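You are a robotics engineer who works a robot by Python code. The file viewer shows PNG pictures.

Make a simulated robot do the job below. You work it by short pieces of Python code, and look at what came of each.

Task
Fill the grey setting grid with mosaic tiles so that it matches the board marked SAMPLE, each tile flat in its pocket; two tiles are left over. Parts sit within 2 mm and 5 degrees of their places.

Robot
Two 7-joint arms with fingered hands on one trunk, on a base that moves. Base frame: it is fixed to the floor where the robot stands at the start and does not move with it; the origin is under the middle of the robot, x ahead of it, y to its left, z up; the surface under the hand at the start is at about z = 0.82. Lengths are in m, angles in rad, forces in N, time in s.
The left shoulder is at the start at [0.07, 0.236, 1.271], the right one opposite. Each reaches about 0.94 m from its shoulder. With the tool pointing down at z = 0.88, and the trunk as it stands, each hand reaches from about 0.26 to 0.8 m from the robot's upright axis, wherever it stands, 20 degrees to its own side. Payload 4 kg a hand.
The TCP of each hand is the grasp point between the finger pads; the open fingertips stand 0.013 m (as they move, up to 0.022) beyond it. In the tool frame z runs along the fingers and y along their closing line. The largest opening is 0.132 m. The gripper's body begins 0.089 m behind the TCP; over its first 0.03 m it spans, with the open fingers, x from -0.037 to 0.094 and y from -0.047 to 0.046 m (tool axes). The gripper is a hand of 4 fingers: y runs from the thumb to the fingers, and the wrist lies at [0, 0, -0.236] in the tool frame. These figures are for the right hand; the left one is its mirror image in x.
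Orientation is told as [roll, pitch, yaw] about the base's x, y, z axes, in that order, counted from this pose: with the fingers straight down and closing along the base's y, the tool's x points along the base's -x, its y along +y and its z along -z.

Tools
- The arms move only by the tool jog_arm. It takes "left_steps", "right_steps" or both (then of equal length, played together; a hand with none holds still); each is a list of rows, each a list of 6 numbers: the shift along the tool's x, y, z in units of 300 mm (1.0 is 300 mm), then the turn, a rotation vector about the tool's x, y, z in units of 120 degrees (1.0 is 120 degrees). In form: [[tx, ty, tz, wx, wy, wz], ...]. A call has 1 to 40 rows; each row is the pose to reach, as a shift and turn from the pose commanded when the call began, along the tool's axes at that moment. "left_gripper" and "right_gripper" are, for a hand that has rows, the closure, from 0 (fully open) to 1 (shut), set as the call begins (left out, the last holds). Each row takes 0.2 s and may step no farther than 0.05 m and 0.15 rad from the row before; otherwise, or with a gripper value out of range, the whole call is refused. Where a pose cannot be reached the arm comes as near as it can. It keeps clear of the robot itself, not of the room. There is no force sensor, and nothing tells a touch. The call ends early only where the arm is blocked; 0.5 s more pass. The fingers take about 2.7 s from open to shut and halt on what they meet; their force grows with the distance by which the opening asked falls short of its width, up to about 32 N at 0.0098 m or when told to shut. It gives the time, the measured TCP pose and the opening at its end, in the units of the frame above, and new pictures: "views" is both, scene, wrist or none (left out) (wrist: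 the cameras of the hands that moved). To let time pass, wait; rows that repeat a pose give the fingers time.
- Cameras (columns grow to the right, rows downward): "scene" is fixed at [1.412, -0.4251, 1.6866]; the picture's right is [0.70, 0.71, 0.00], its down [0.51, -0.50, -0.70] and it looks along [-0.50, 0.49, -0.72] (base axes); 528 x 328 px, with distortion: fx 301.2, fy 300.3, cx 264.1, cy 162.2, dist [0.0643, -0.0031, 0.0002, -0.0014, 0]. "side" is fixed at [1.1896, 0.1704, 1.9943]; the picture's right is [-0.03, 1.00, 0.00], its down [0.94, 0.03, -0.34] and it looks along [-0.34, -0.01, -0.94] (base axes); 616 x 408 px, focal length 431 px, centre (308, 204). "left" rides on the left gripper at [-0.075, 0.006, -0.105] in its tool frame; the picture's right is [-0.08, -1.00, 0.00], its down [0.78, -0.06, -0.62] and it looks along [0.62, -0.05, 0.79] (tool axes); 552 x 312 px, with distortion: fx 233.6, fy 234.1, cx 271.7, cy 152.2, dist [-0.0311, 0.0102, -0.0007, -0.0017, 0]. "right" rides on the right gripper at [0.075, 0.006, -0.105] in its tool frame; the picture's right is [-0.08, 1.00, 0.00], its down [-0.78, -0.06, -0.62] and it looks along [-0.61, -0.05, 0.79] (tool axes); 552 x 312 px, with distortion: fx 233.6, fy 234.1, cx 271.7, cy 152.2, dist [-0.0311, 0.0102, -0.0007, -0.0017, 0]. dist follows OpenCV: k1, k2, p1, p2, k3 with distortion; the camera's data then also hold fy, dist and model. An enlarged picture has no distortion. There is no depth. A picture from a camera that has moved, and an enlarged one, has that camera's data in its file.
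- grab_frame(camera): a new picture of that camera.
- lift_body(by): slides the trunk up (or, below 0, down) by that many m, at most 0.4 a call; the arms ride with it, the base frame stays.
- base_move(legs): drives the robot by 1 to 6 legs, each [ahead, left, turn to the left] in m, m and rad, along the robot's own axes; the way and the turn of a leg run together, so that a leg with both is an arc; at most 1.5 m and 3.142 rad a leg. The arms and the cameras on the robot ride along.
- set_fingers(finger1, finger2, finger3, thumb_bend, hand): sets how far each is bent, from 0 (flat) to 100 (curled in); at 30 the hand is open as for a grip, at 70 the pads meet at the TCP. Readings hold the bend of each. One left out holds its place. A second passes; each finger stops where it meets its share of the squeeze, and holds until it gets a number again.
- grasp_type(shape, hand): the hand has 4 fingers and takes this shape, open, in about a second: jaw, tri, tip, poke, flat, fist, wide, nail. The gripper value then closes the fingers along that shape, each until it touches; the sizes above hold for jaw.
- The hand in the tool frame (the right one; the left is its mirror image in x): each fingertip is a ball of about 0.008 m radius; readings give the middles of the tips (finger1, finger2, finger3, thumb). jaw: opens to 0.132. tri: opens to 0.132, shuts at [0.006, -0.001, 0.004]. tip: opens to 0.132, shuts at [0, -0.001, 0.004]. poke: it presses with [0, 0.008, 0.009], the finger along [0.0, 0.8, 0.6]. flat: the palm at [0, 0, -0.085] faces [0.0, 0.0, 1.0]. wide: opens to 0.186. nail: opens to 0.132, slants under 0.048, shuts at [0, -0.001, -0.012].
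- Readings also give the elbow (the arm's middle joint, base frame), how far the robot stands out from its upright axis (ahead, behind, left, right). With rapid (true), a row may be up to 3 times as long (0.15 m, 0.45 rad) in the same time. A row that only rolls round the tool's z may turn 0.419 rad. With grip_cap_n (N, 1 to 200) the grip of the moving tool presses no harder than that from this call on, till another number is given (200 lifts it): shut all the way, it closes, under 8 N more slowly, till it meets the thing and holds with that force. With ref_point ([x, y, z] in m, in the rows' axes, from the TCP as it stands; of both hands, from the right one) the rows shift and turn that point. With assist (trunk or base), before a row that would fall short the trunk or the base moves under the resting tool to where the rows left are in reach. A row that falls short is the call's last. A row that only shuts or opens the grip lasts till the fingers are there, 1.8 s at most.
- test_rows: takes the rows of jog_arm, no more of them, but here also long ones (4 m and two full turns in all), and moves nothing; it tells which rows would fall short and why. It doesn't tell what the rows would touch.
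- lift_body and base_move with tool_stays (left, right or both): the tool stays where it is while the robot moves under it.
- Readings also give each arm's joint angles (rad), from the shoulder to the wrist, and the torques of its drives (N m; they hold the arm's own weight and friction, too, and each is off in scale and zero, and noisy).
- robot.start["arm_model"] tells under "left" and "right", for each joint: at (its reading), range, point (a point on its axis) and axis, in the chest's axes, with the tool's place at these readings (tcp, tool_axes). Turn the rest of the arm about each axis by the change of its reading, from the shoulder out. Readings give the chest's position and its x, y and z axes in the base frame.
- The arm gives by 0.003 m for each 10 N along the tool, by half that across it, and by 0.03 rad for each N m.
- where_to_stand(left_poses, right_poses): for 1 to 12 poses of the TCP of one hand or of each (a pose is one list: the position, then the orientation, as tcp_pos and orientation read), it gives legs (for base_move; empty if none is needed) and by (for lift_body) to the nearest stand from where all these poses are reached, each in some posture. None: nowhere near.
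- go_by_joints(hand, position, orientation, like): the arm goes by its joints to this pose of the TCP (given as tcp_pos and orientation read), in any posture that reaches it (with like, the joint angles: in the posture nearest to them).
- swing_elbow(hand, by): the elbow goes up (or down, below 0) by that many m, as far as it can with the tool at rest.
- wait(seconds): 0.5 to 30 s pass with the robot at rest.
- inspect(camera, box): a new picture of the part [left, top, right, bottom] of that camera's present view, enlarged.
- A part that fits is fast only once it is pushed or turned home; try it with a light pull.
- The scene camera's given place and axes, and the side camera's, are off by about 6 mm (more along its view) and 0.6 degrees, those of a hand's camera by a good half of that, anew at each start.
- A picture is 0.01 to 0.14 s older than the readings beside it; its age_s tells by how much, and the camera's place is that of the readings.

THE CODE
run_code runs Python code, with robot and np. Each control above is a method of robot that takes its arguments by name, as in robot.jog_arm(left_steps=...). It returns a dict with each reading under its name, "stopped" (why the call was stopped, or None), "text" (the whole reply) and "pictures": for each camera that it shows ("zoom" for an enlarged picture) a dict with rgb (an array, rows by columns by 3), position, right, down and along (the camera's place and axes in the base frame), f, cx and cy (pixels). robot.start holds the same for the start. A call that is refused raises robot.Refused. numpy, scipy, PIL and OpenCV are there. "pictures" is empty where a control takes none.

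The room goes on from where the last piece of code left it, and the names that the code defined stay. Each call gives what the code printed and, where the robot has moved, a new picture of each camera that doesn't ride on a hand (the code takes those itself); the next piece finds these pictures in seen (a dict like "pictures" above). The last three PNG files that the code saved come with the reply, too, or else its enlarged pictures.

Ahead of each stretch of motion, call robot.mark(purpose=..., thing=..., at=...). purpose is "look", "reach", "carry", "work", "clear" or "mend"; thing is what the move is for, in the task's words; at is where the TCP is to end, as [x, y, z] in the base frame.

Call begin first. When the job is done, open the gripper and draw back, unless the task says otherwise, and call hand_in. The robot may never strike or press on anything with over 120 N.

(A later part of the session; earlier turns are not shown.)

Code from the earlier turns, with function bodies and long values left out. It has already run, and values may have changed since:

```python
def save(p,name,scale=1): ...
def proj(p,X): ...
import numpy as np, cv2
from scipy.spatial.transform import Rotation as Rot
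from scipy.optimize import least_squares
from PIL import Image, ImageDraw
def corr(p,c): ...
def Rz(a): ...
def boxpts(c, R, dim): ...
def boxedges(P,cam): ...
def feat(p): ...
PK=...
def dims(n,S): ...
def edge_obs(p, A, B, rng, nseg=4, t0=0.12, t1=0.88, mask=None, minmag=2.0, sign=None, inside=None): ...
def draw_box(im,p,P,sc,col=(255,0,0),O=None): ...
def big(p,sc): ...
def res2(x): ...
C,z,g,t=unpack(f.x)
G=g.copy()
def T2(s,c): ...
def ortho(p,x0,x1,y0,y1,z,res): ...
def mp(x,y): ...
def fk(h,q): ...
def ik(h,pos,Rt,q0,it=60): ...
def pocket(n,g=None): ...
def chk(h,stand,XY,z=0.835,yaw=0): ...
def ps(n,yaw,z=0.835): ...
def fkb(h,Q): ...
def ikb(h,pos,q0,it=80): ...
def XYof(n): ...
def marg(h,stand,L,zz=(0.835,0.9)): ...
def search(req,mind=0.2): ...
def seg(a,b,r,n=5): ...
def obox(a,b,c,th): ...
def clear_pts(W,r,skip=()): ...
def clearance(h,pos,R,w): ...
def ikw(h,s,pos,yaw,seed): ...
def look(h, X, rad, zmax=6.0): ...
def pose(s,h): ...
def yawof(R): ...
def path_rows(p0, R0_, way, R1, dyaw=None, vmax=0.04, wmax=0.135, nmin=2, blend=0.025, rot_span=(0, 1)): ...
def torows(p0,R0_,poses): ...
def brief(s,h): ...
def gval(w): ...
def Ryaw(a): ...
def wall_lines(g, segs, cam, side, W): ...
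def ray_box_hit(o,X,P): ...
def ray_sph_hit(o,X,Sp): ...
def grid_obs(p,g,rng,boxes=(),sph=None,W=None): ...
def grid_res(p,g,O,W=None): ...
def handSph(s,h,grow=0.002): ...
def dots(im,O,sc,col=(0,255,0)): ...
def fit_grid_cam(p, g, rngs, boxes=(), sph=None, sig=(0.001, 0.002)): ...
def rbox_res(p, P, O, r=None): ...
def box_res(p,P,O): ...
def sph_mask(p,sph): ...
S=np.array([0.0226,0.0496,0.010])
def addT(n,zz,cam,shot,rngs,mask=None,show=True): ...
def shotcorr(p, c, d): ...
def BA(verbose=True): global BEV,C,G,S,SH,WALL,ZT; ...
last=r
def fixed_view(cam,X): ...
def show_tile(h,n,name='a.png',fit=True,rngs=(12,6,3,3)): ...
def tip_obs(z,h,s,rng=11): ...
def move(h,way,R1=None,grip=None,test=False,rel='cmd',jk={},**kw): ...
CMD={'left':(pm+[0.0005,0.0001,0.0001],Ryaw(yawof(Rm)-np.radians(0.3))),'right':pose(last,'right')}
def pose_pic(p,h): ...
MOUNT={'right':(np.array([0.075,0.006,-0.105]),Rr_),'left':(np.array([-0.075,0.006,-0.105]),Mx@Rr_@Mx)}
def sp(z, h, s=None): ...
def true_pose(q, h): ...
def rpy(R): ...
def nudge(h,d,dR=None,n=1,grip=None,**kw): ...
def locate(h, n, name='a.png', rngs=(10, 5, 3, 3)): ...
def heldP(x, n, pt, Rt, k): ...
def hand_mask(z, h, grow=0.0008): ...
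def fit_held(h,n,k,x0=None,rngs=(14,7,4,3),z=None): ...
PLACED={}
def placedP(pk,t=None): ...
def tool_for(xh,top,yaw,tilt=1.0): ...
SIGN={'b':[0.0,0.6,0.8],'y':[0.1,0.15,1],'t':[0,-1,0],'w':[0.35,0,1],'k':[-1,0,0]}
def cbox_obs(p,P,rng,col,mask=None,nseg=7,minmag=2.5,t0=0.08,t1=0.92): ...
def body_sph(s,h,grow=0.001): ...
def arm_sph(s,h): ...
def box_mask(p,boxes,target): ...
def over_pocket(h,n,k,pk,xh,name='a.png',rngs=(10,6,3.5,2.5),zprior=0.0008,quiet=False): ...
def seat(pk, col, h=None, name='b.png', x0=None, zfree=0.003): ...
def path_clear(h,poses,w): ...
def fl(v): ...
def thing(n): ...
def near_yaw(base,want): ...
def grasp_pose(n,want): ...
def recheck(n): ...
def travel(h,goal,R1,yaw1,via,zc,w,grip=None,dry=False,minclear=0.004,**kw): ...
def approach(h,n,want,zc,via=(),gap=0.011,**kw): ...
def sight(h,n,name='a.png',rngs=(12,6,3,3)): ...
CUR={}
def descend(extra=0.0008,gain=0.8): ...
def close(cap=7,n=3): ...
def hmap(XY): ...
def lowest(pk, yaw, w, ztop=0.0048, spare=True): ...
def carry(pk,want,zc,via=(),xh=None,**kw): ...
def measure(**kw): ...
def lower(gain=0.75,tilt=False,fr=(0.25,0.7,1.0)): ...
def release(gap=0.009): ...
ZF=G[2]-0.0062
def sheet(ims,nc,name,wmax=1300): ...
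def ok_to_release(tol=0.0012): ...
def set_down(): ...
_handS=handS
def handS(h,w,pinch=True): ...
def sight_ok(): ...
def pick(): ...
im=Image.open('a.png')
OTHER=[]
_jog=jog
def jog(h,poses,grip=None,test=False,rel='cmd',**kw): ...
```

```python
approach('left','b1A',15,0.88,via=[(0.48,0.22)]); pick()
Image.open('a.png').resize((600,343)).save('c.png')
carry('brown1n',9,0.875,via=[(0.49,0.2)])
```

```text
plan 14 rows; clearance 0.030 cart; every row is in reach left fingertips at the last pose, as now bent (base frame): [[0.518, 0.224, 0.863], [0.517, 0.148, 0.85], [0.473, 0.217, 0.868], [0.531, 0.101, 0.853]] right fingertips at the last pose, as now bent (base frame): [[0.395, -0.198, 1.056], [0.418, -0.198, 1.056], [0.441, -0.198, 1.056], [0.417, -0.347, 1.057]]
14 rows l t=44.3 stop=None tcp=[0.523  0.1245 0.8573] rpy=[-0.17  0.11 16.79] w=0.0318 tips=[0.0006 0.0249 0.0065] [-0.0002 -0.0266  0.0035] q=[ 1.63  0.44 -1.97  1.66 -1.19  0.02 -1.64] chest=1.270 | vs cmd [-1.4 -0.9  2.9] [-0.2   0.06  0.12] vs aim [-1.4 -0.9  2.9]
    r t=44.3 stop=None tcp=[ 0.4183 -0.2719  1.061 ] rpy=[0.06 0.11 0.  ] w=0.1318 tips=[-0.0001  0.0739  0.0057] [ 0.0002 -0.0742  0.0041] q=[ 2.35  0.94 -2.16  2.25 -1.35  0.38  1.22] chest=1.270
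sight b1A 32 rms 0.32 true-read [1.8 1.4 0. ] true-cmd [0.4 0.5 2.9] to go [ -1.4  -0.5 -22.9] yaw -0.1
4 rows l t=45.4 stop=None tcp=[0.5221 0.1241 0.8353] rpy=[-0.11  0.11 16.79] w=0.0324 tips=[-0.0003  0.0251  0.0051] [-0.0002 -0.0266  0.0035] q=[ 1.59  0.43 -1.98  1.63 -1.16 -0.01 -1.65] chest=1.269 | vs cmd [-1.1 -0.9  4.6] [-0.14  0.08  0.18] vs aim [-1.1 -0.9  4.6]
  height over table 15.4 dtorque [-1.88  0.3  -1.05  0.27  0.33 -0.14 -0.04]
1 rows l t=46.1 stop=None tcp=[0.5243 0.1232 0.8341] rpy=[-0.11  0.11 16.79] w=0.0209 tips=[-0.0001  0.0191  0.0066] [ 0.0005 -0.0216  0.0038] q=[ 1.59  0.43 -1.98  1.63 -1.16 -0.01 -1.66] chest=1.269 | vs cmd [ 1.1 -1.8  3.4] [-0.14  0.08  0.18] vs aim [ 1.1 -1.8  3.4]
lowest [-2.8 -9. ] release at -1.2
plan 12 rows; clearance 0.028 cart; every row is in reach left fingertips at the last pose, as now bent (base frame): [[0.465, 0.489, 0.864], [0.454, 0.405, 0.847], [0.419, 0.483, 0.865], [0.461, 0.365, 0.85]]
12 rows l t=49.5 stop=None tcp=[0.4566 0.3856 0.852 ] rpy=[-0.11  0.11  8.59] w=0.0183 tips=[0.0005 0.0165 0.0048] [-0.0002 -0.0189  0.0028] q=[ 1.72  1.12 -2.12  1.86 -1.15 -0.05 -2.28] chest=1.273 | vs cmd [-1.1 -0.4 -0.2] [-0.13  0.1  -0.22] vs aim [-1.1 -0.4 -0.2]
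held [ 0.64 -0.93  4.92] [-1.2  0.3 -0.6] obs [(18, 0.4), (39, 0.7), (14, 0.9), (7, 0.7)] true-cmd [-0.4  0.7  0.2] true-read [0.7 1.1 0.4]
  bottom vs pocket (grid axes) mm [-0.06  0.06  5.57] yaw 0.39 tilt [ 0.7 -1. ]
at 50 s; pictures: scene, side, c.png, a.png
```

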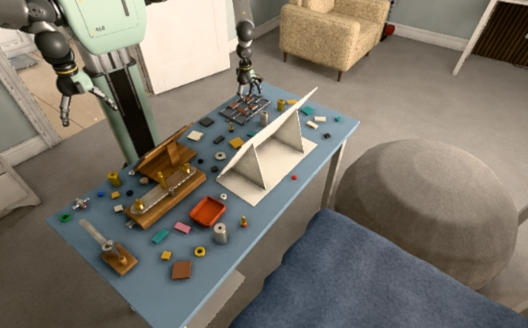

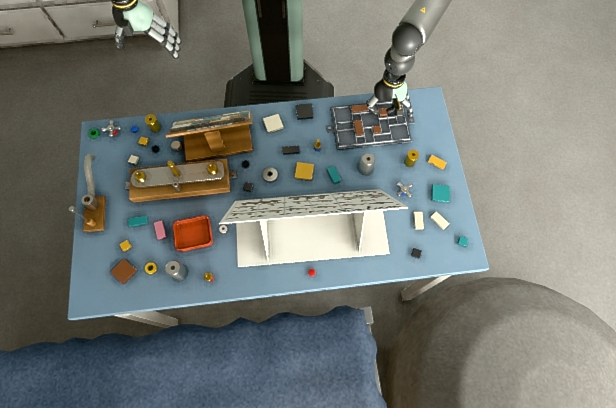

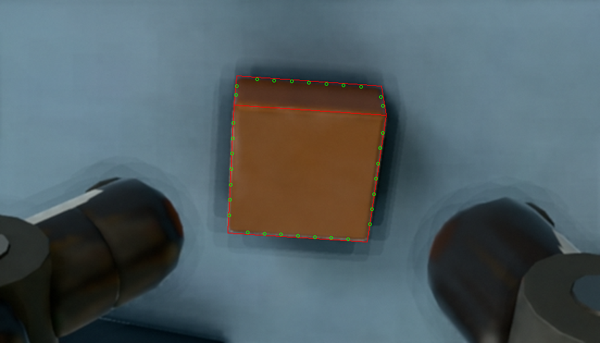

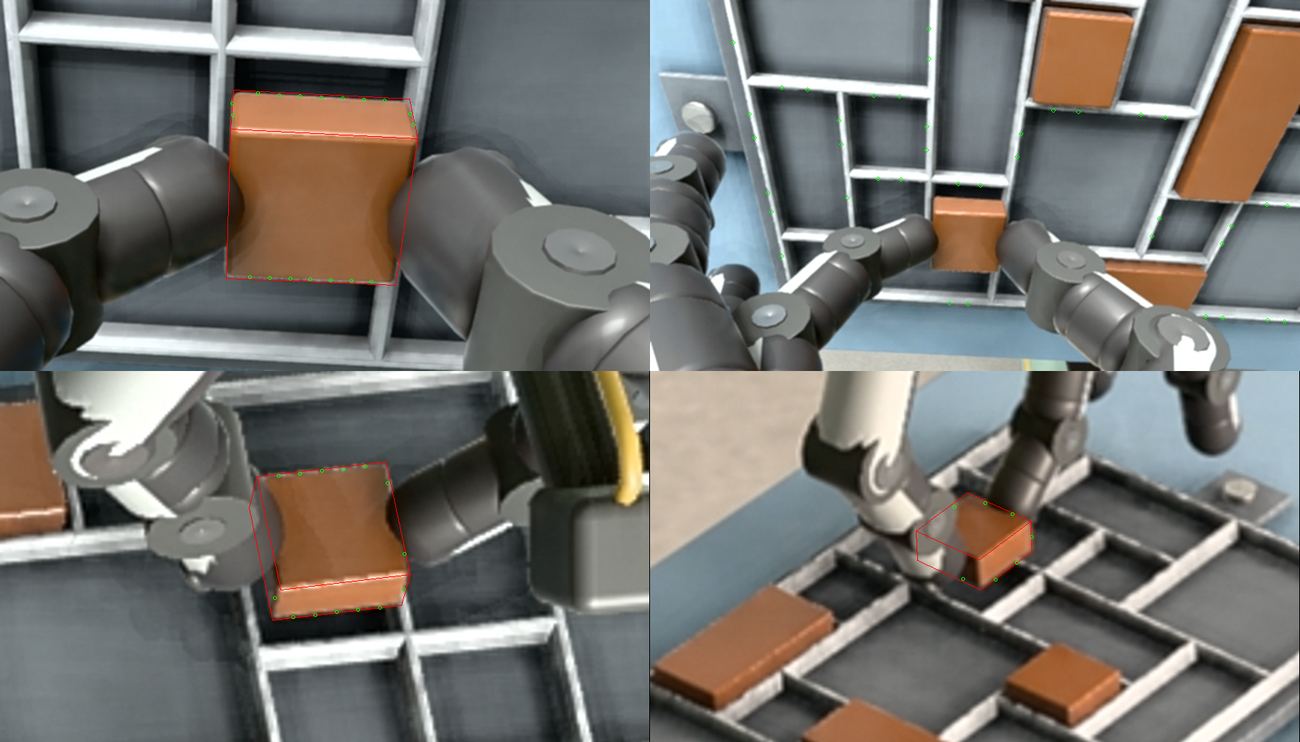

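```python
set_down()
descend.__defaults__=(0.0002,0.7)
recheck('y4')
approach('left','y4',-6,0.905,via=[(0.52,0.24)],dry=True);
```

```text
3 rows l t=50.4 stop=None tcp=[0.4581 0.3865 0.8466] rpy=[-0.11  0.11  8.59] w=0.0183 tips=[0.0005 0.0165 0.0048] [-0.0002 -0.0189  0.0028] q=[ 1.71  1.11 -2.12  1.84 -1.14 -0.05 -2.29] chest=1.273 | vs cmd [0.2 0.4 1.2] [-0.13  0.1   0.17] vs aim [0.2 0.4 1.2]
held [ 0.54 -0.94  4.96] [-1.7  1.1 -0.5] obs [(20, 0.3), (34, 0.7), (14, 0.8), (6, 0.8)] true-cmd [0.7 0.5 1.1] true-read [ 0.6  0.2 -0.1]
  bottom vs pocket (grid axes) mm [ 1.27 -0.11 -0.34] yaw 0.36 tilt [ 1.4 -1.4]
1 rows l t=52.1 stop=None tcp=[0.4579 0.3866 0.8467] rpy=[-0.11  0.11  8.59] w=0.0304 tips=[0.0003 0.0231 0.0054] [ 0.0003 -0.0261  0.0047] q=[ 1.71  1.11 -2.12  1.84 -1.14 -0.05 -2.29] chest=1.273 | vs cmd [-0.   0.5  1.3] [-0.13  0.1   0.17] vs aim [-0.   0.5  1.3]
seat brown1n mm [-0.7   0.03  0.27] deg [-0.1 -0.3  0.6] [9, 3, 15]
recheck y4 18 0.2 [ 0. -0.  0.]
plan 14 rows; clearance 0.015 cart; every row is in reach left fingertips at the last pose, as now bent (base frame): [[0.691, 0.25, 0.867], [0.66, 0.175, 0.85], [0.646, 0.255, 0.868], [0.654, 0.126, 0.852]]
at 52 s; pictures: scene, side, a.png, b.png
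```

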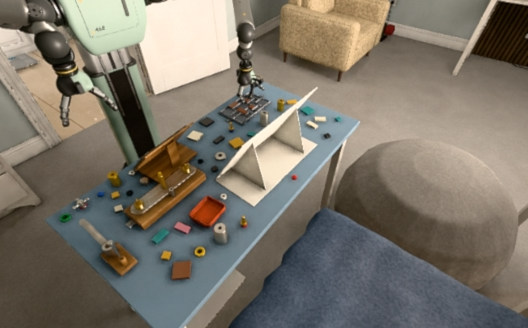

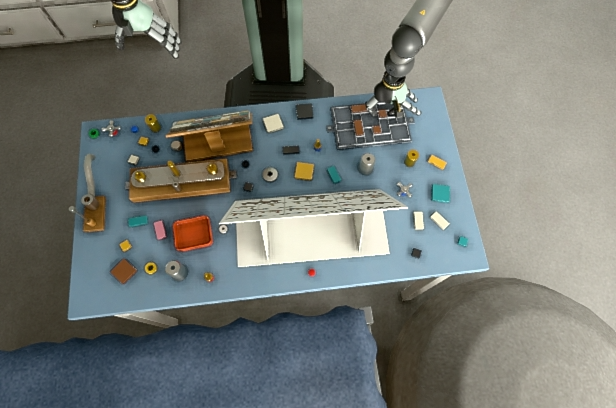

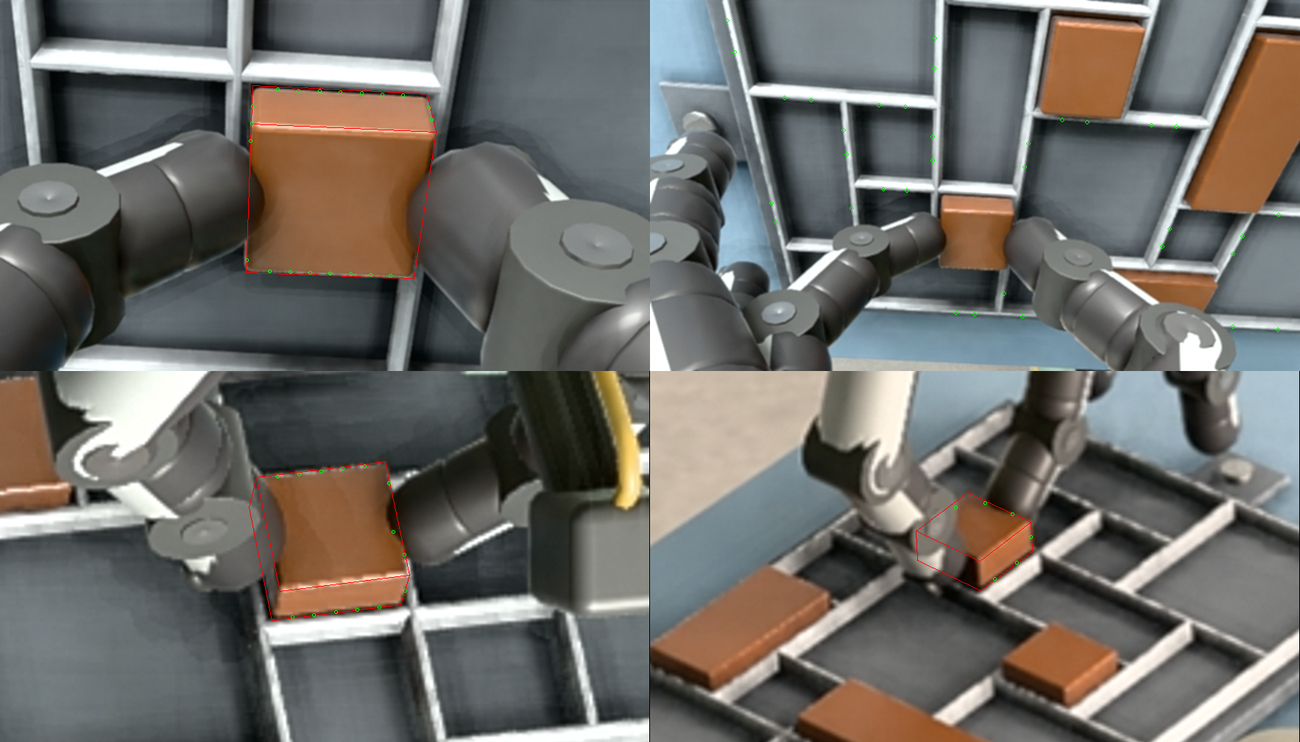

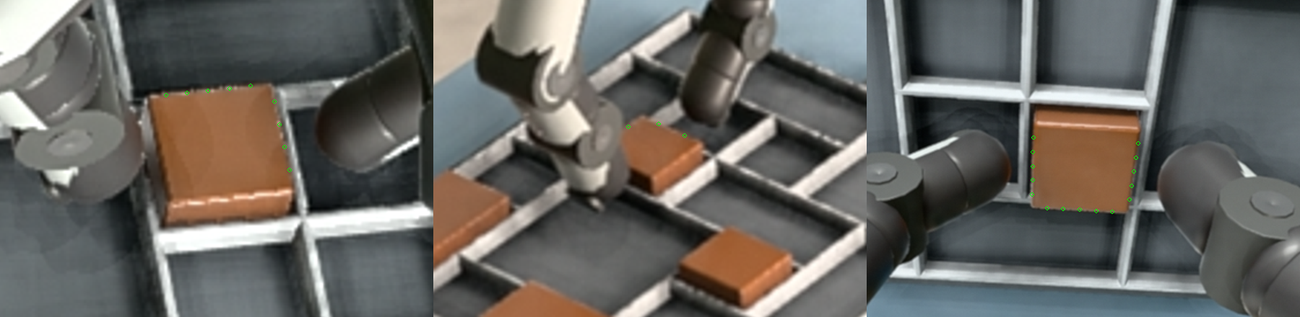

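```python
HELD=[None]
def clearance(h,pos,R,w):
    s=handS(h,w)
    if HELD[0] is not None:
        lx,ly=HELD[0]; s=np.r_[s,[[x,y,0.010,0.006] for x in np.linspace(-lx/2+0.003,lx/2-0.003,5) for y in np.linspace(-ly/2+0.003,ly/2-0.003,5)]]
    return clear_pts(pos+s[:,:3]@R.T,s[:,3])
_carry=carry
def carry(*a,**kw):
    HELD[0]=(dims(CUR['n'],S)[CUR['k']],CUR['w'])
    try: return _carry(*a,**kw)
    finally: HELD[0]=None
def fetch(h,n,want,zc,via=(),**kw):
    approach(h,n,want,zc,via=via,**kw); Image.open('a.png').resize((500,285)).save('c.png'); pick()
fetch('left','y4',-6,0.908,via=[(0.52,0.24)])
carry('yellow4',9,0.908,zc2=0.885,via=[(0.54,0.215)])
```

```text
plan 14 rows; clearance 0.018 cart; every row is in reach left fingertips at the last pose, as now bent (base frame): [[0.691, 0.25, 0.867], [0.66, 0.175, 0.85], [0.646, 0.255, 0.868], [0.654, 0.126, 0.852]]
14 rows l t=56.2 stop=None tcp=[0.6587 0.1513 0.8556] rpy=[-0.23  0.   -6.25] w=0.0596 tips=[-0.0002  0.0376  0.0051] [ 0.0003 -0.04    0.0042] q=[ 1.61  0.21 -2.1   0.98 -1.14  0.31 -2.42] chest=1.272 | vs cmd [ 0.8 -0.7  1.2] [-0.23  0.03  0.08] vs aim [ 0.8 -0.7  1.2]
sight y4 30 rms 0.23 true-read [0.2 1.3 0.8] true-cmd [1.1 0.6 2. ] to go [ -2.1  -0.6 -22. ] yaw -0.2
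4 rows l t=57.5 stop=None tcp=[0.6564 0.1526 0.8348] rpy=[-0.06  0.17 -6.53] w=0.0594 tips=[0.     0.0381 0.005 ] [ 0.0003 -0.04    0.0042] q=[ 1.57  0.2  -2.11  0.95 -1.11  0.3  -2.43] chest=1.272 | vs cmd [-0.   1.1  2.5] [-0.04  0.18 -0.  ] vs aim [-0.   1.1  2.5]
  height over table 14.9 dtorque [-2.34  0.22 -1.23 -0.4  -0.02 -0.08 -0.06]
1 rows l t=59.0 stop=None tcp=[0.6566 0.1528 0.8343] rpy=[-0.06  0.17 -6.65] w=0.0459 tips=[0.     0.0323 0.0052] [ 0.0004 -0.031   0.0026] q=[ 1.57  0.2  -2.11  0.95 -1.11  0.3  -2.43] chest=1.272 | vs cmd [0.2 1.3 2. ] [-0.04  0.18 -0.11] vs aim [0.2 1.3 2. ]
lowest [3. 1.] release at 3.6
plan 12 rows; clearance 0.019 cart; every row is in reach left fingertips at the last pose, as now bent (base frame): [[0.471, 0.363, 0.862], [0.458, 0.296, 0.851], [0.425, 0.356, 0.863], [0.467, 0.234, 0.853]]
12 rows l t=62.4 stop=None tcp=[0.4608 0.2652 0.8562] rpy=[-0.11  0.17  8.77] w=0.0449 tips=[0.0008 0.0318 0.0049] [ 0.0004 -0.031   0.0026] q=[ 1.68  0.87 -2.05  1.95 -1.17 -0.08 -1.94] chest=1.272 | vs cmd [-2.2  0.9  1.9] [-0.14  0.15 -0.05] vs aim [-2.2  0.9  1.9]
held [-1.09  0.7   4.46] [ 0.5  0.6 -0.2] obs [(22, 0.5), (17, 1.2), (14, 0.6), (17, 0.4)] true-cmd [-1.9  1.4  1.5] true-read [ 0.3  0.5 -0.4]
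  bottom vs pocket (grid axes) mm [0.26 2.3  9.41] yaw 0.09 tilt [0.6 0.9]
at 62 s; pictures: scene, side, c.png, a.png
```

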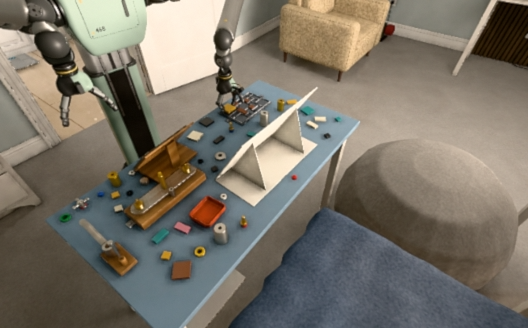

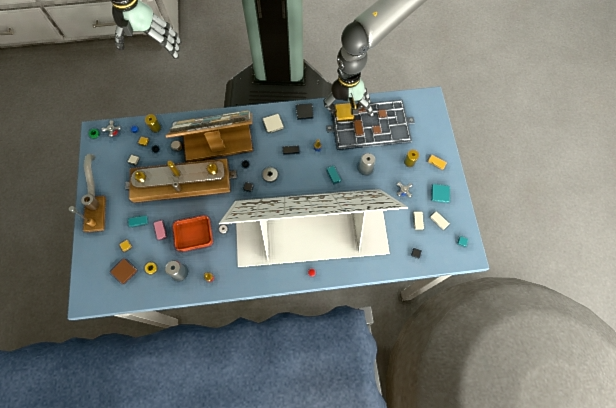

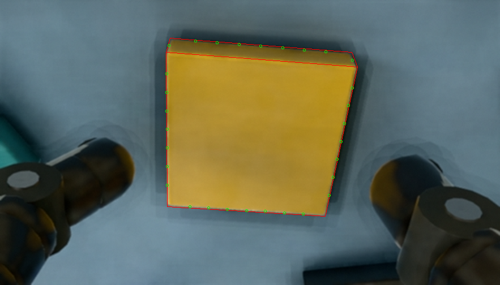

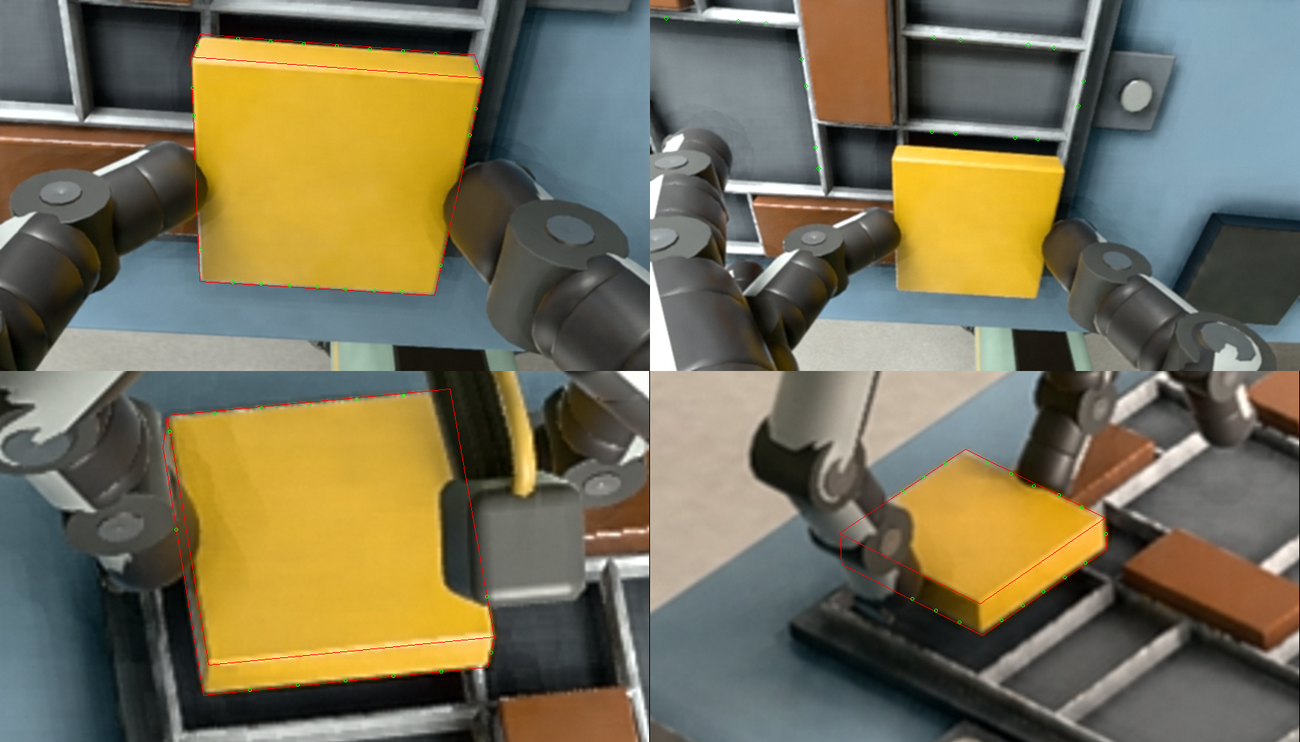

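```python
set_down()
for m in('t2B','w4','k2'): recheck(m)
```

```text
3 rows l t=63.4 stop=None tcp=[0.4604 0.2617 0.8511] rpy=[0.   0.17 8.77] w=0.0449 tips=[0.0008 0.0318 0.0049] [ 0.0004 -0.031   0.0026] q=[ 1.66  0.86 -2.05  1.94 -1.16 -0.09 -1.94] chest=1.272 | vs cmd [-2.4 -0.6  2.6] [-0.03  0.17  0.04] vs aim [-2.4 -0.6  2.6]
held [-1.17  0.66  4.41] [ 0.5  0.8 -0.2] obs [(22, 0.4), (10, 1.0), (14, 0.8), (17, 0.3)] true-cmd [-1.6  0.5  1.6] true-read [ 0.8  1.1 -1. ]
  bottom vs pocket (grid axes) mm [ 0.04 -0.57  3.77] yaw 0.13 tilt [0.8 0.8]
1 rows l t=64.9 stop=None tcp=[0.4607 0.2616 0.851 ] rpy=[0.   0.17 8.77] w=0.0613 tips=[0.0003 0.0403 0.0052] [-0.0005 -0.0375  0.0043] q=[ 1.66  0.86 -2.05  1.94 -1.16 -0.09 -1.94] chest=1.272 | vs cmd [-2.1 -0.7  2.5] [-0.03  0.17  0.04] vs aim [-2.1 -0.7  2.5]
seat yellow4 mm [-0.01 -1.53  3.49] deg [-3.5 -1.7  0.8] [5, 7, 15]
recheck t2B 17 1.1 [-0.4 -0.8 -2.1]
recheck w4 18 0.5 [-0.1  0.1 -0.1]
recheck k2 18 0.4 [ 0.2  0.  -0.4]
at 65 s; pictures: scene, side, a.png, b.png
```

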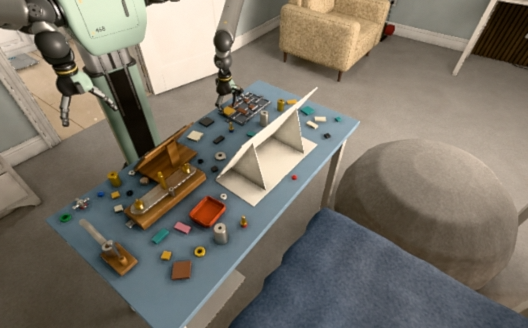

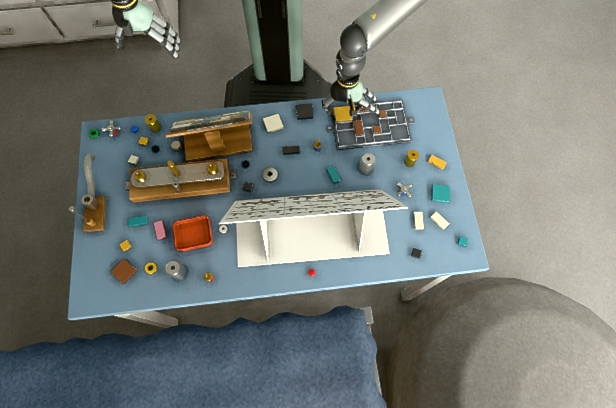

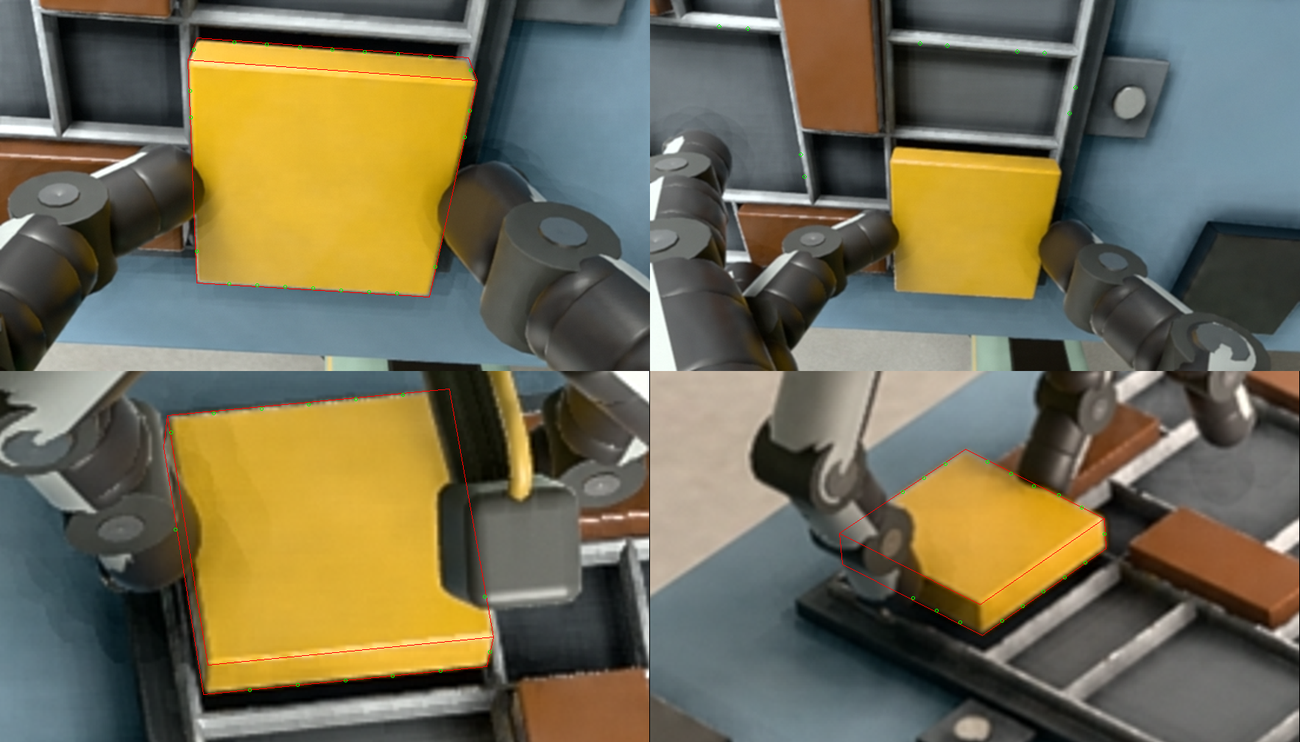

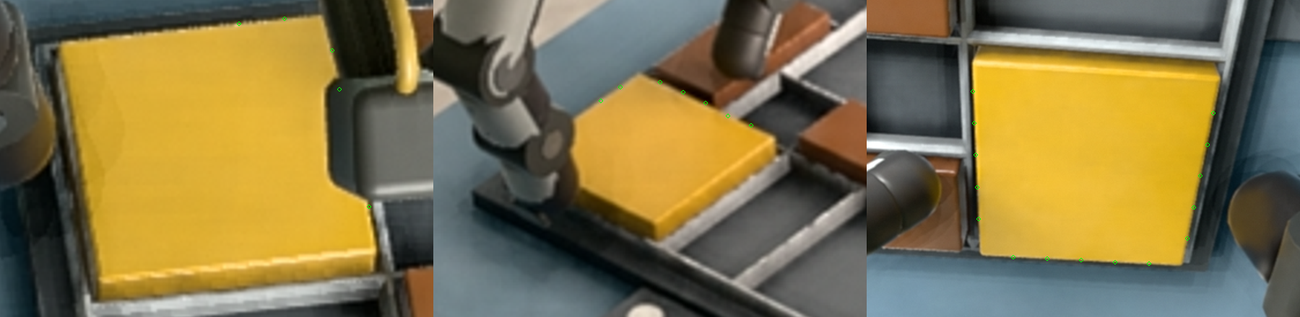

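```python
x=seat('yellow4','y','left',x0=[0,-0.0015,0.0035,np.radians(-3.5),np.radians(-1.7),0.01],zfree=0.01)
X=pocket('yellow4'); zz=look('left',X,0.033); save(zz,'a.png',2)
q=fixed_view('scene',X); q2=fixed_view('side',X); ims=[]
for q_ in(q,q2):
    i3=big(q_,5); u,v=proj(q_,X)[0]*5; ims.append(i3.crop((u-400,v-330,u+400,v+330)))
sheet(ims,2,'c.png',1600)
```

```text
seat yellow4 mm [-0.98 -0.57  1.59] deg [-1.8 -0.8  0.5] [3, 8, 15]
at 65 s; pictures: b.png, a.png, c.png
```

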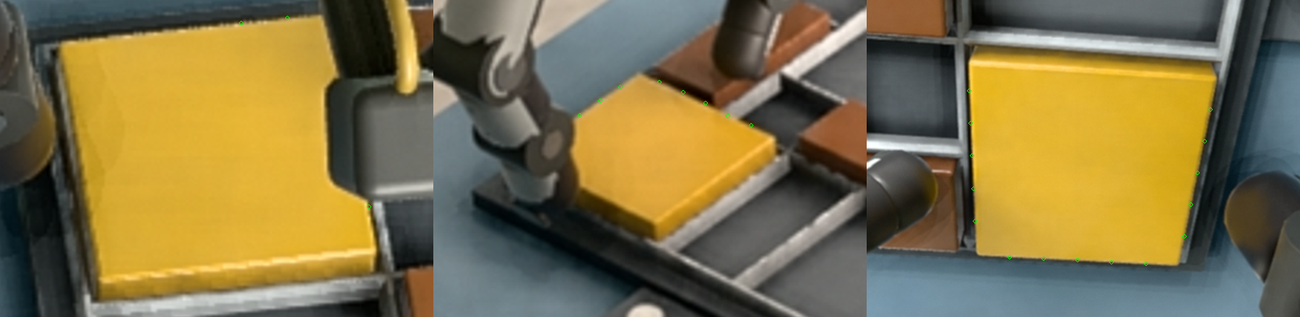

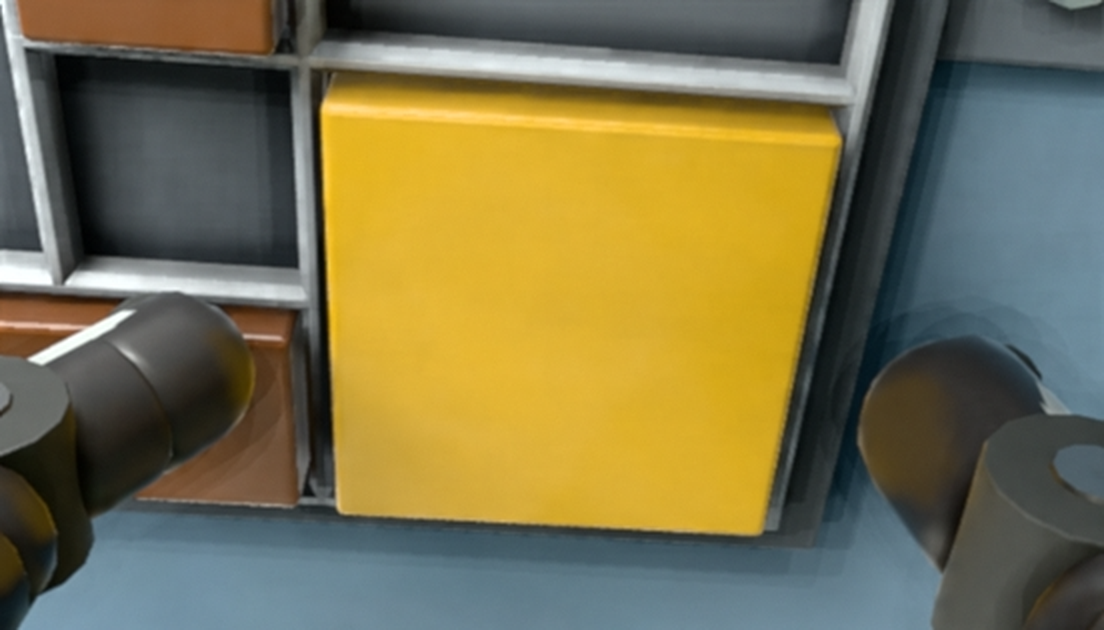

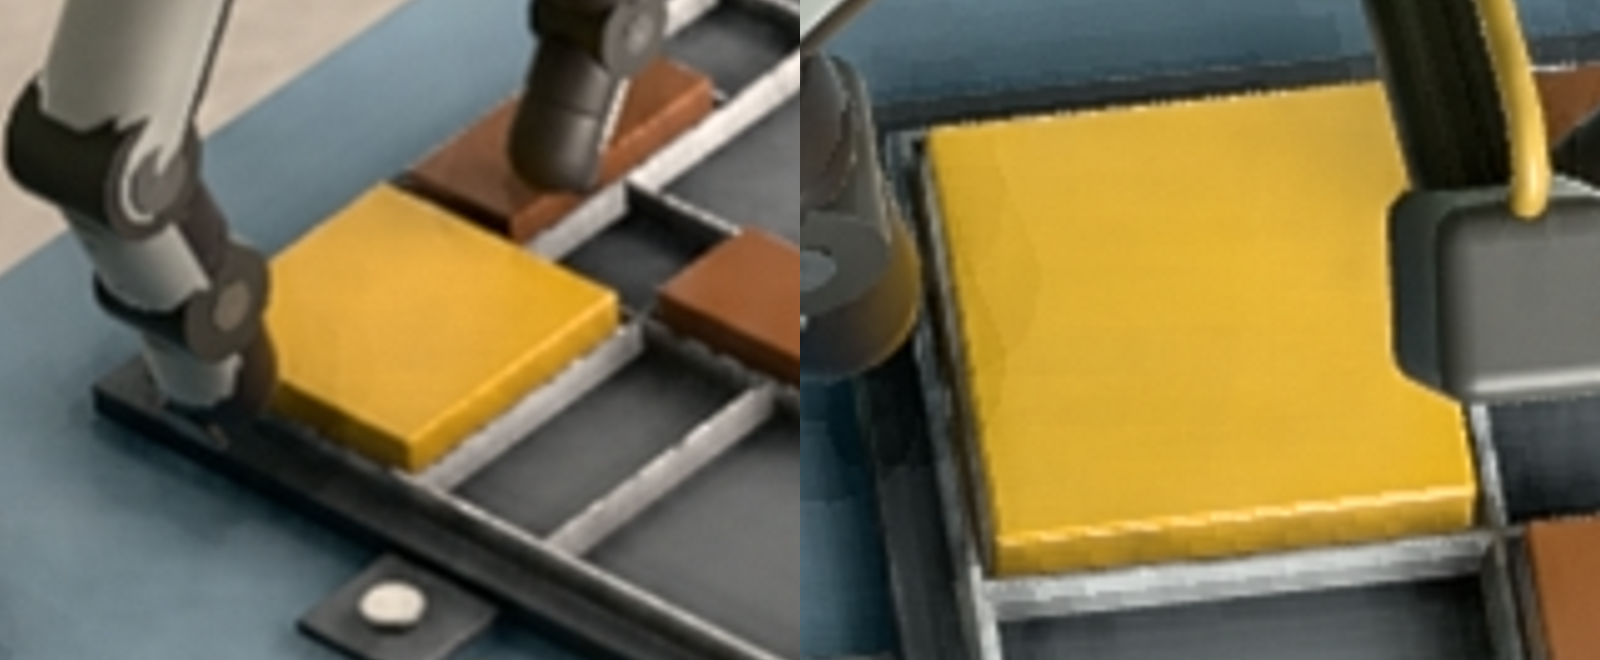

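```python
lib15=r'''
def top_obs(p,P,rng,col,mask):
    q=proj(p,P); O=[]; sg=-np.array(SIGN[col],float)
    for i,j,k in boxedges(P,np.array(p['position'])):
        if k=='sil':
            for uv,m,n in edge_obs(p,q[i],q[j],rng,nseg=6,t0=0.1,t1=0.9,mask=mask,inside=q.mean(0),sign=sg,minmag=4): O.append((i,j,uv[0],uv[1],m))
        if k=='vert':
            for uv,m,n in edge_obs(p,q[i],q[j],rng,nseg=1,t0=0.1,t1=0.45,mask=mask,inside=q.mean(0),sign=sg,minmag=4): O.append((i,j,uv[0],uv[1],m))
    return np.array(O).reshape(-1,5)
def seat(pk,col,h=None,name='b.png',pose_=None):
    X=pocket(pk); c,r_,w,hh=PK[pk]; d=np.array([S[hh-1],S[w-1],S[2]])
    def PP(x): return boxpts(np.r_[X[:2],ZF]+Rz(G[3])@x[:3],Rz(G[3])@Rot.from_rotvec(x[3:]).as_matrix(),d)
    x=np.zeros(6); pl=[placedP(m) for m in PLACED if m!=pk]
    bs=np.r_[body_sph(last,'left',0.002,False),arm_sph(last,'left'),body_sph(last,'right',0.002,False),arm_sph(last,'right')]
    V=[fixed_view(c_,X) for c_ in('side','scene')]; Ms=[sph_mask(q,bs) for q in V]; sc=[1,1]
    if h:
        zz=look(h,X,0.036); feat(zz); q=corr(zz,C[h]); pp,RR=pose_ if pose_ else (CUR['M']['pp'],CUR['M']['RR'])
        Rn=RR@MOUNT[h][1]; pn=pp+RR@MOUNT[h][0]; z2=dict(zz); z2['Rn']=Rn; z2['pn']=pn; q=corr(z2,C[h]); s2=dict(last); s2[h+'_tcp_pos']=pp
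        V.append(q); Ms.append(sph_mask(q,body_sph(s2,h,0.001))); sc.append(3)
    def fit(x,sg,rngs):
        for rg in rngs:
            Os=[top_obs(q,PP(x),rg*s_,col,m) for q,m,s_ in zip(V,Ms,sc)]
            f=least_squares(lambda y:np.concatenate([y/sg]+[box_res(q,PP(y),O)/(0.6 if s_==1 else 1.5) for q,O,s_ in zip(V,Os,sc) if len(O)]),x,loss='cauchy',x_scale=[1e-3]*3+[1e-2]*3); x=f.x
        return x,Os,np.median(np.abs(f.fun[6:]))
    x,Os,e=fit(x,np.array([.002,.002,1e-5,1e-4,1e-4,.05]),(3,2,2)); x2,_,e2=fit(x,np.array([.002,.002,.003,.1,.1,.05]),(2.5,))
    ims=[]
    for q,O,s_ in zip(V,Os,sc):
        z_=4 if s_==1 else 1.45; i3=big(q,z_); dots(i3,O,z_); u,v=proj(q,X)[0]*z_; ims.append(i3.crop((u-300,v-220,u+300,v+220)))
        dd=ImageDraw.Draw(ims[-1])
        for c_ in proj(q,PP(x)[:4])*z_-[u-300,v-220]: dd.ellipse([c_[0]-2,c_[1]-2,c_[0]+2,c_[1]+2],fill=(255,0,0))
    if name: sheet(ims,3,name)
    print('seat',pk,'flat fit mm',(x[:2]*1000).round(2),'yaw',np.degrees(x[5]).round(1),'res',round(e,2),'| free z',(x2[2]*1000).round(2),'tilt',np.degrees(x2[3:5]).round(1),'res',round(e2,2),[len(O) for O in Os]); return x,x2,ims
'''
open('lib15.py','w').write(lib15); exec(lib15)
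seat('yellow4','y','left');
for m in('brown2v','brown1f','brown1n'): seat(m,'b',name=None)
```

```text
seat yellow4 flat fit mm [-0.62 -0.1 ] yaw 0.4 res 0.35 | free z 0.39 tilt [-0.3 -0. ] res 0.36 [9, 9, 20]
seat brown2v flat fit mm [-0.66  0.3 ] yaw 0.3 res 0.42 | free z -0.55 tilt [0.3 1.2] res 0.2 [13, 10]
seat brown1f flat fit mm [-0.71  0.24] yaw 0.6 res 0.22 | free z -0.23 tilt [-0.5  1.5] res 0.12 [11, 6]
seat brown1n flat fit mm [-0.72  0.23] yaw 0.5 res 0.2 | free z -0.17 tilt [-1.2  0.2] res 0.24 [9, 5]
at 65 s; pictures: b.png
```

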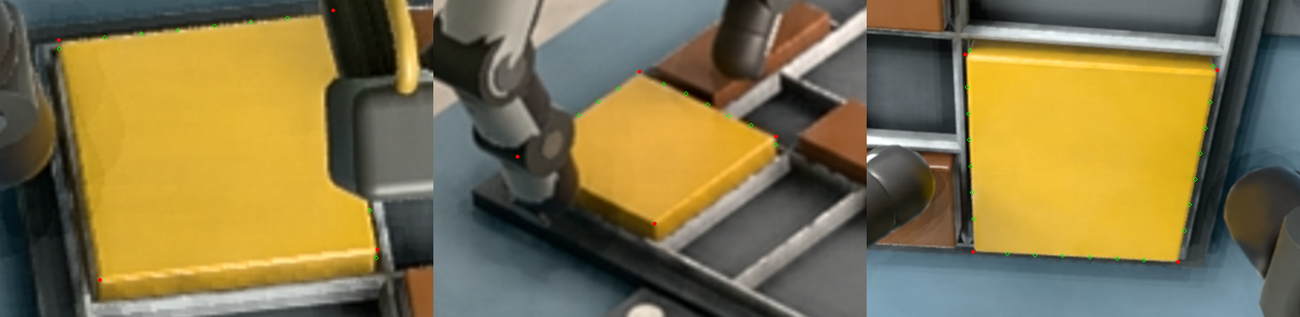

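```python
ZF=G[2]-0.006
fetch('left','w4',111,0.882,via=[(0.48,0.13)])
carry('white4',99,0.882,via=[(0.485,0.19)])
```

```text
plan 16 rows; clearance 0.017 sample; every row is in reach left fingertips at the last pose, as now bent (base frame): [[0.397, 0.033, 0.868], [0.462, 0.035, 0.852], [0.414, -0.01, 0.868], [0.534, 0.064, 0.853]]
16 rows l t=69.3 stop=None tcp=[0.4999 0.0491 0.8569] rpy=[  0.17   0.34 112.13] w=0.0609 tips=[-0.0001  0.0386  0.0049] [ 0.0003 -0.0397  0.0035] q=[ 1.61  0.28 -1.94  1.66 -1.2   0.    0.19] chest=1.269 | vs cmd [ 0.1 -0.6  2.5] [-0.38  0.03 -0.14] vs aim [ 0.1 -0.6  2.5]
sight w4 30 rms 0.24 true-read [-0.6  0.9 -1.5] true-cmd [-0.5  0.3  1. ] to go [ -0.5  -0.3 -21. ] yaw 0.1
4 rows l t=70.5 stop=None tcp=[0.4999 0.0508 0.8357] rpy=[  0.17   0.23 112.19] w=0.0609 tips=[-0.0001  0.0386  0.0049] [ 0.0003 -0.0397  0.0035] q=[ 1.57  0.27 -1.96  1.62 -1.18 -0.02  0.17] chest=1.269 | vs cmd [0.5 1.3 2.5] [-0.28  0.07 -0.17] vs aim [0.5 1.3 2.5]
  height over table 15.8 dtorque [-1.14 -0.43 -0.16  0.33  0.02  0.04  0.  ]
1 rows l t=72.0 stop=None tcp=[0.4999 0.0507 0.8358] rpy=[  0.17   0.34 112.13] w=0.0451 tips=[-0.0001  0.03    0.0053] [ 0.0003 -0.0324  0.003 ] q=[ 1.57  0.27 -1.96  1.62 -1.18 -0.02  0.17] chest=1.269 | vs cmd [0.5 1.2 2.6] [-0.38  0.03 -0.23] vs aim [0.5 1.2 2.6]
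lowest [-2.8  1.2] release at 2.4
plan 11 rows; clearance 0.012 sample; every row is in reach left fingertips at the last pose, as now bent (base frame): [[0.445, 0.285, 0.861], [0.512, 0.272, 0.85], [0.452, 0.239, 0.861], [0.574, 0.281, 0.852]]
11 rows l t=74.7 stop=None tcp=[0.5444 0.2783 0.8547] rpy=[ 0.23  0.11 98.78] w=0.0293 tips=[-0.0002  0.0172  0.0043] [ 0.0006 -0.0226  0.0022] q=[ 1.68  0.73 -2.09  1.63 -1.12  0.06 -0.53] chest=1.273 | vs cmd [1.8 1.9 1.6] [-0.15  0.21 -0.04] vs aim [1.8 1.9 1.6]
held [-0.88  3.21  4.58] [-0.4  0.5  1.7] obs [(8, 0.5), (9, 0.3), (6, 1.3), (3, 0.3)] true-cmd [1.6 1.5 2. ] true-read [-0.2 -0.4  0.4]
  bottom vs pocket (grid axes) mm [-0.64  1.86  8.65] yaw -1.65 tilt [0.1 0.7]
at 75 s; pictures: scene, side, c.png, a.png
```

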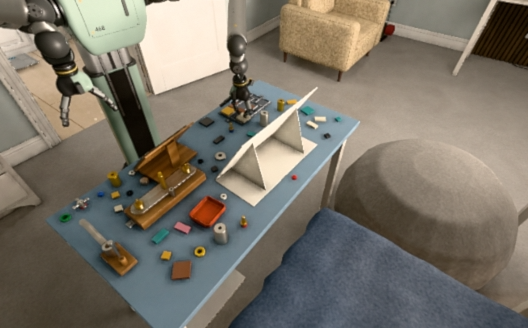

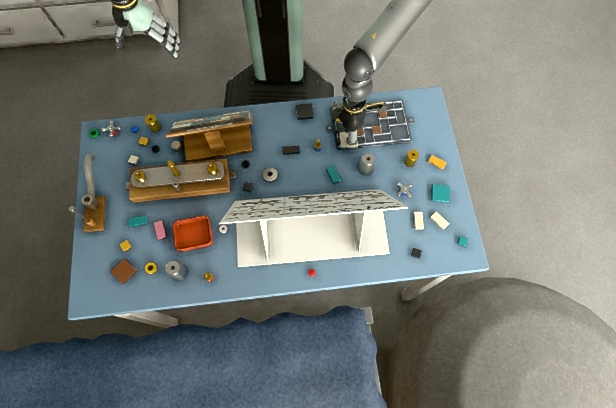

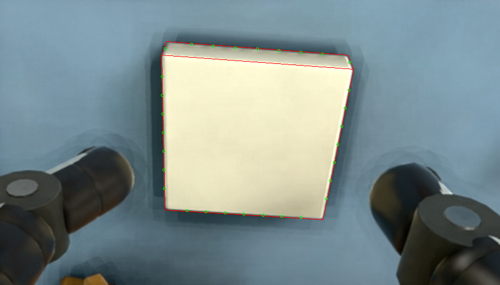

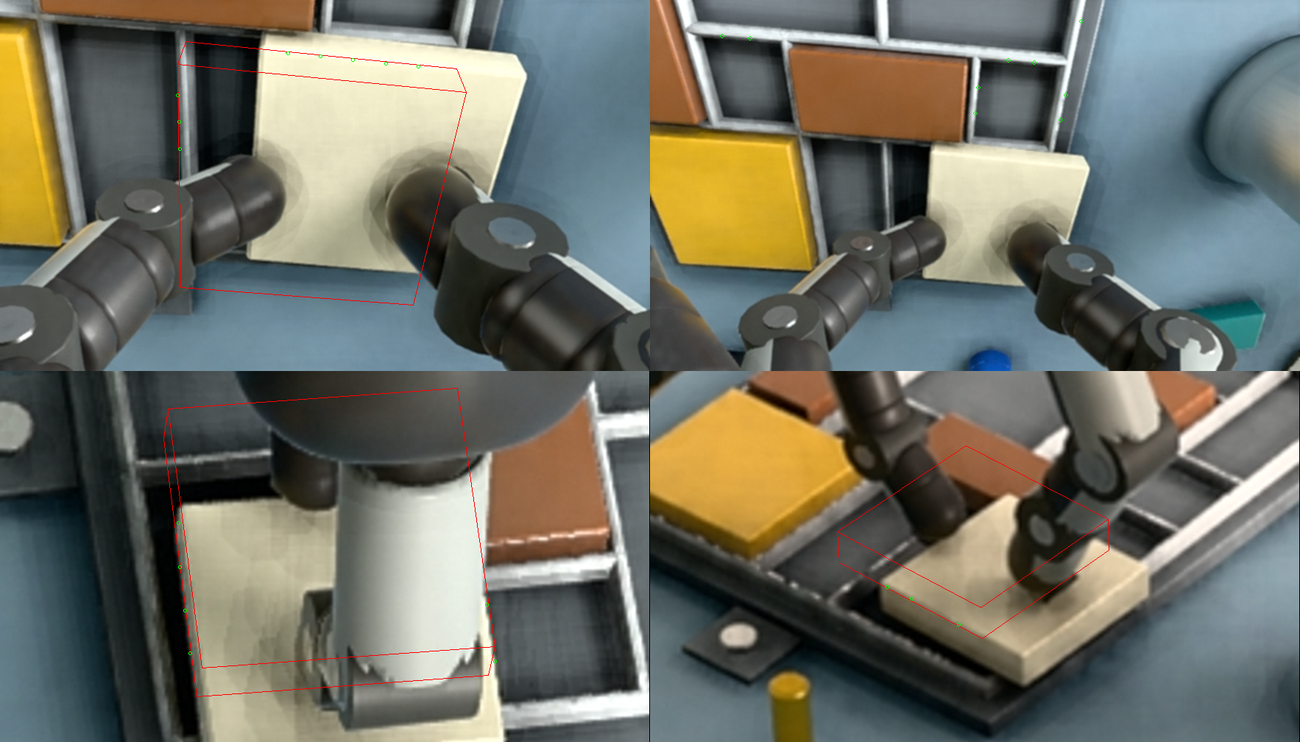

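```python
def free_tile(n,pk,x0,h=None,name='a.png',rngs=(6,4,2.5,2)):
    X=pocket(pk); c,r_,w,hh=PK[pk]; d=np.array([S[hh-1],S[w-1],S[2]]); col=n[0]
    def PP(x): return boxpts(np.r_[X[:2],ZF]+Rz(G[3])@x[:3],Rz(G[3])@Rot.from_rotvec(x[3:]).as_matrix(),d)
    x=np.array(x0,float); bs=np.r_[body_sph(last,'left',0.003,False),arm_sph(last,'left'),body_sph(last,'right',0.003,False),arm_sph(last,'right')]
    V=[fixed_view(c_,X) for c_ in('side','scene')]; Ms=[sph_mask(q,bs) for q in V]; sc=[1,1]
    if h:
        zz=look(h,PP(x).mean(0),0.055); feat(zz); q,O,e,_=fit_grid_cam(corr(zz,C[h]),G,(8,5,3),[placedP(m) for m in PLACED]+[PP(x)],body_sph(sp(zz,h),h,0.004)); print('grid',len(O),e)
        V.append(q); Ms.append(sph_mask(q,body_sph(sp(zz,h),h,0.003))); sc.append(2)
    for rg in rngs:
        Os=[cbox_obs(q,PP(x),rg*s_,col,m,minmag=4) for q,m,s_ in zip(V,Ms,sc)]
        f=least_squares(lambda y:np.concatenate([(y-x0)/[.005,.005,.004,.1,.1,.1]]+[box_res(q,PP(y),O)/0.7 for q,O in zip(V,Os) if len(O)]),x,loss='cauchy',x_scale=[1e-3]*3+[1e-2]*3); x=f.x
    ims=[]
    for q,O,s_ in zip(V,Os,sc):
        z_=4 if s_==1 else 2; i3=big(q,z_); draw_box(i3,q,PP(x),z_,O=O); u,v=proj(q,PP(x).mean(0))[0]*z_; ims.append(i3.crop((u-300,v-280,u+300,v+280)))
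    sheet(ims,3,name,1800); print('free',(x[:3]*1000).round(2),np.degrees(x[3:]).round(1),[len(O) for O in Os]); return x,PP(x)
xw,Pw=free_tile('w4','white4',[0.0135,0.001,0.006,0,0,0],'left')
print(last['text'])
```

```text
grid 6 0.35480999932617224
free [12.84  1.55  5.94] [-0.4  0.6 -1.4] [24, 22, 18]
time: 74.7
left_tcp_pos: [0.5444, 0.2783, 0.8547]
left_orientation: [0.004, 0.002, 1.724]
left_width: 0.0293
left_shape: tip
left_bend: [21.0, 65.0, 17.0, 60.0]
left_fingertips: [[-0.0229, 0.0841, 0.0008], [-0.0002, 0.0172, 0.0043], [0.0227, 0.0867, -0.0005], [0.0006, -0.0226, 0.0022]]
left_joint angles: [1.682, 0.733, -2.086, 1.627, -1.124, 0.058, -0.529]
left_joint torques: [18.96, 0.18, 6.49, -0.64, -0.02, 0.03, 0.07]
left_elbow: [0.3444, 0.4473, 1.2915]
right_tcp_pos: [0.4183, -0.2708, 1.0609]
right_orientation: [0.006, -0.004, 0.0]
right_width: 0.1318
right_shape: jaw
right_bend: [30.0, 30.0, 30.0, 30.0]
right_fingertips: [[0.023, 0.0743, 0.005], [-0.0001, 0.0739, 0.0057], [-0.0236, 0.074, 0.0054], [0.0002, -0.0742, 0.0041]]
right_joint angles: [2.365, 0.935, -2.192, 2.255, -1.321, 0.37, 1.225]
right_joint torques: [15.24, -7.91, 9.58, -4.04, -0.14, -0.01, -0.1]
right_elbow: [0.2424, -0.5013, 1.4253]
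left joints allow a turn about the tool's z of: [2.618, -3.665]
trunk travel left (down, up): [-0.75, 0.19]
robot x, y, heading: [-0.0041, 0.0, -0.004]
stands out: [0.611, 0.288, 0.531, 0.579]
chest position: [0.0041, 0.0004, 1.273]
chest axes: [[1.0, 0.0001, -0.0033], [-0.0001, 1.0, 0.0002], [0.0033, -0.0002, 1.0]]
at 75 s; pictures: a.png
```

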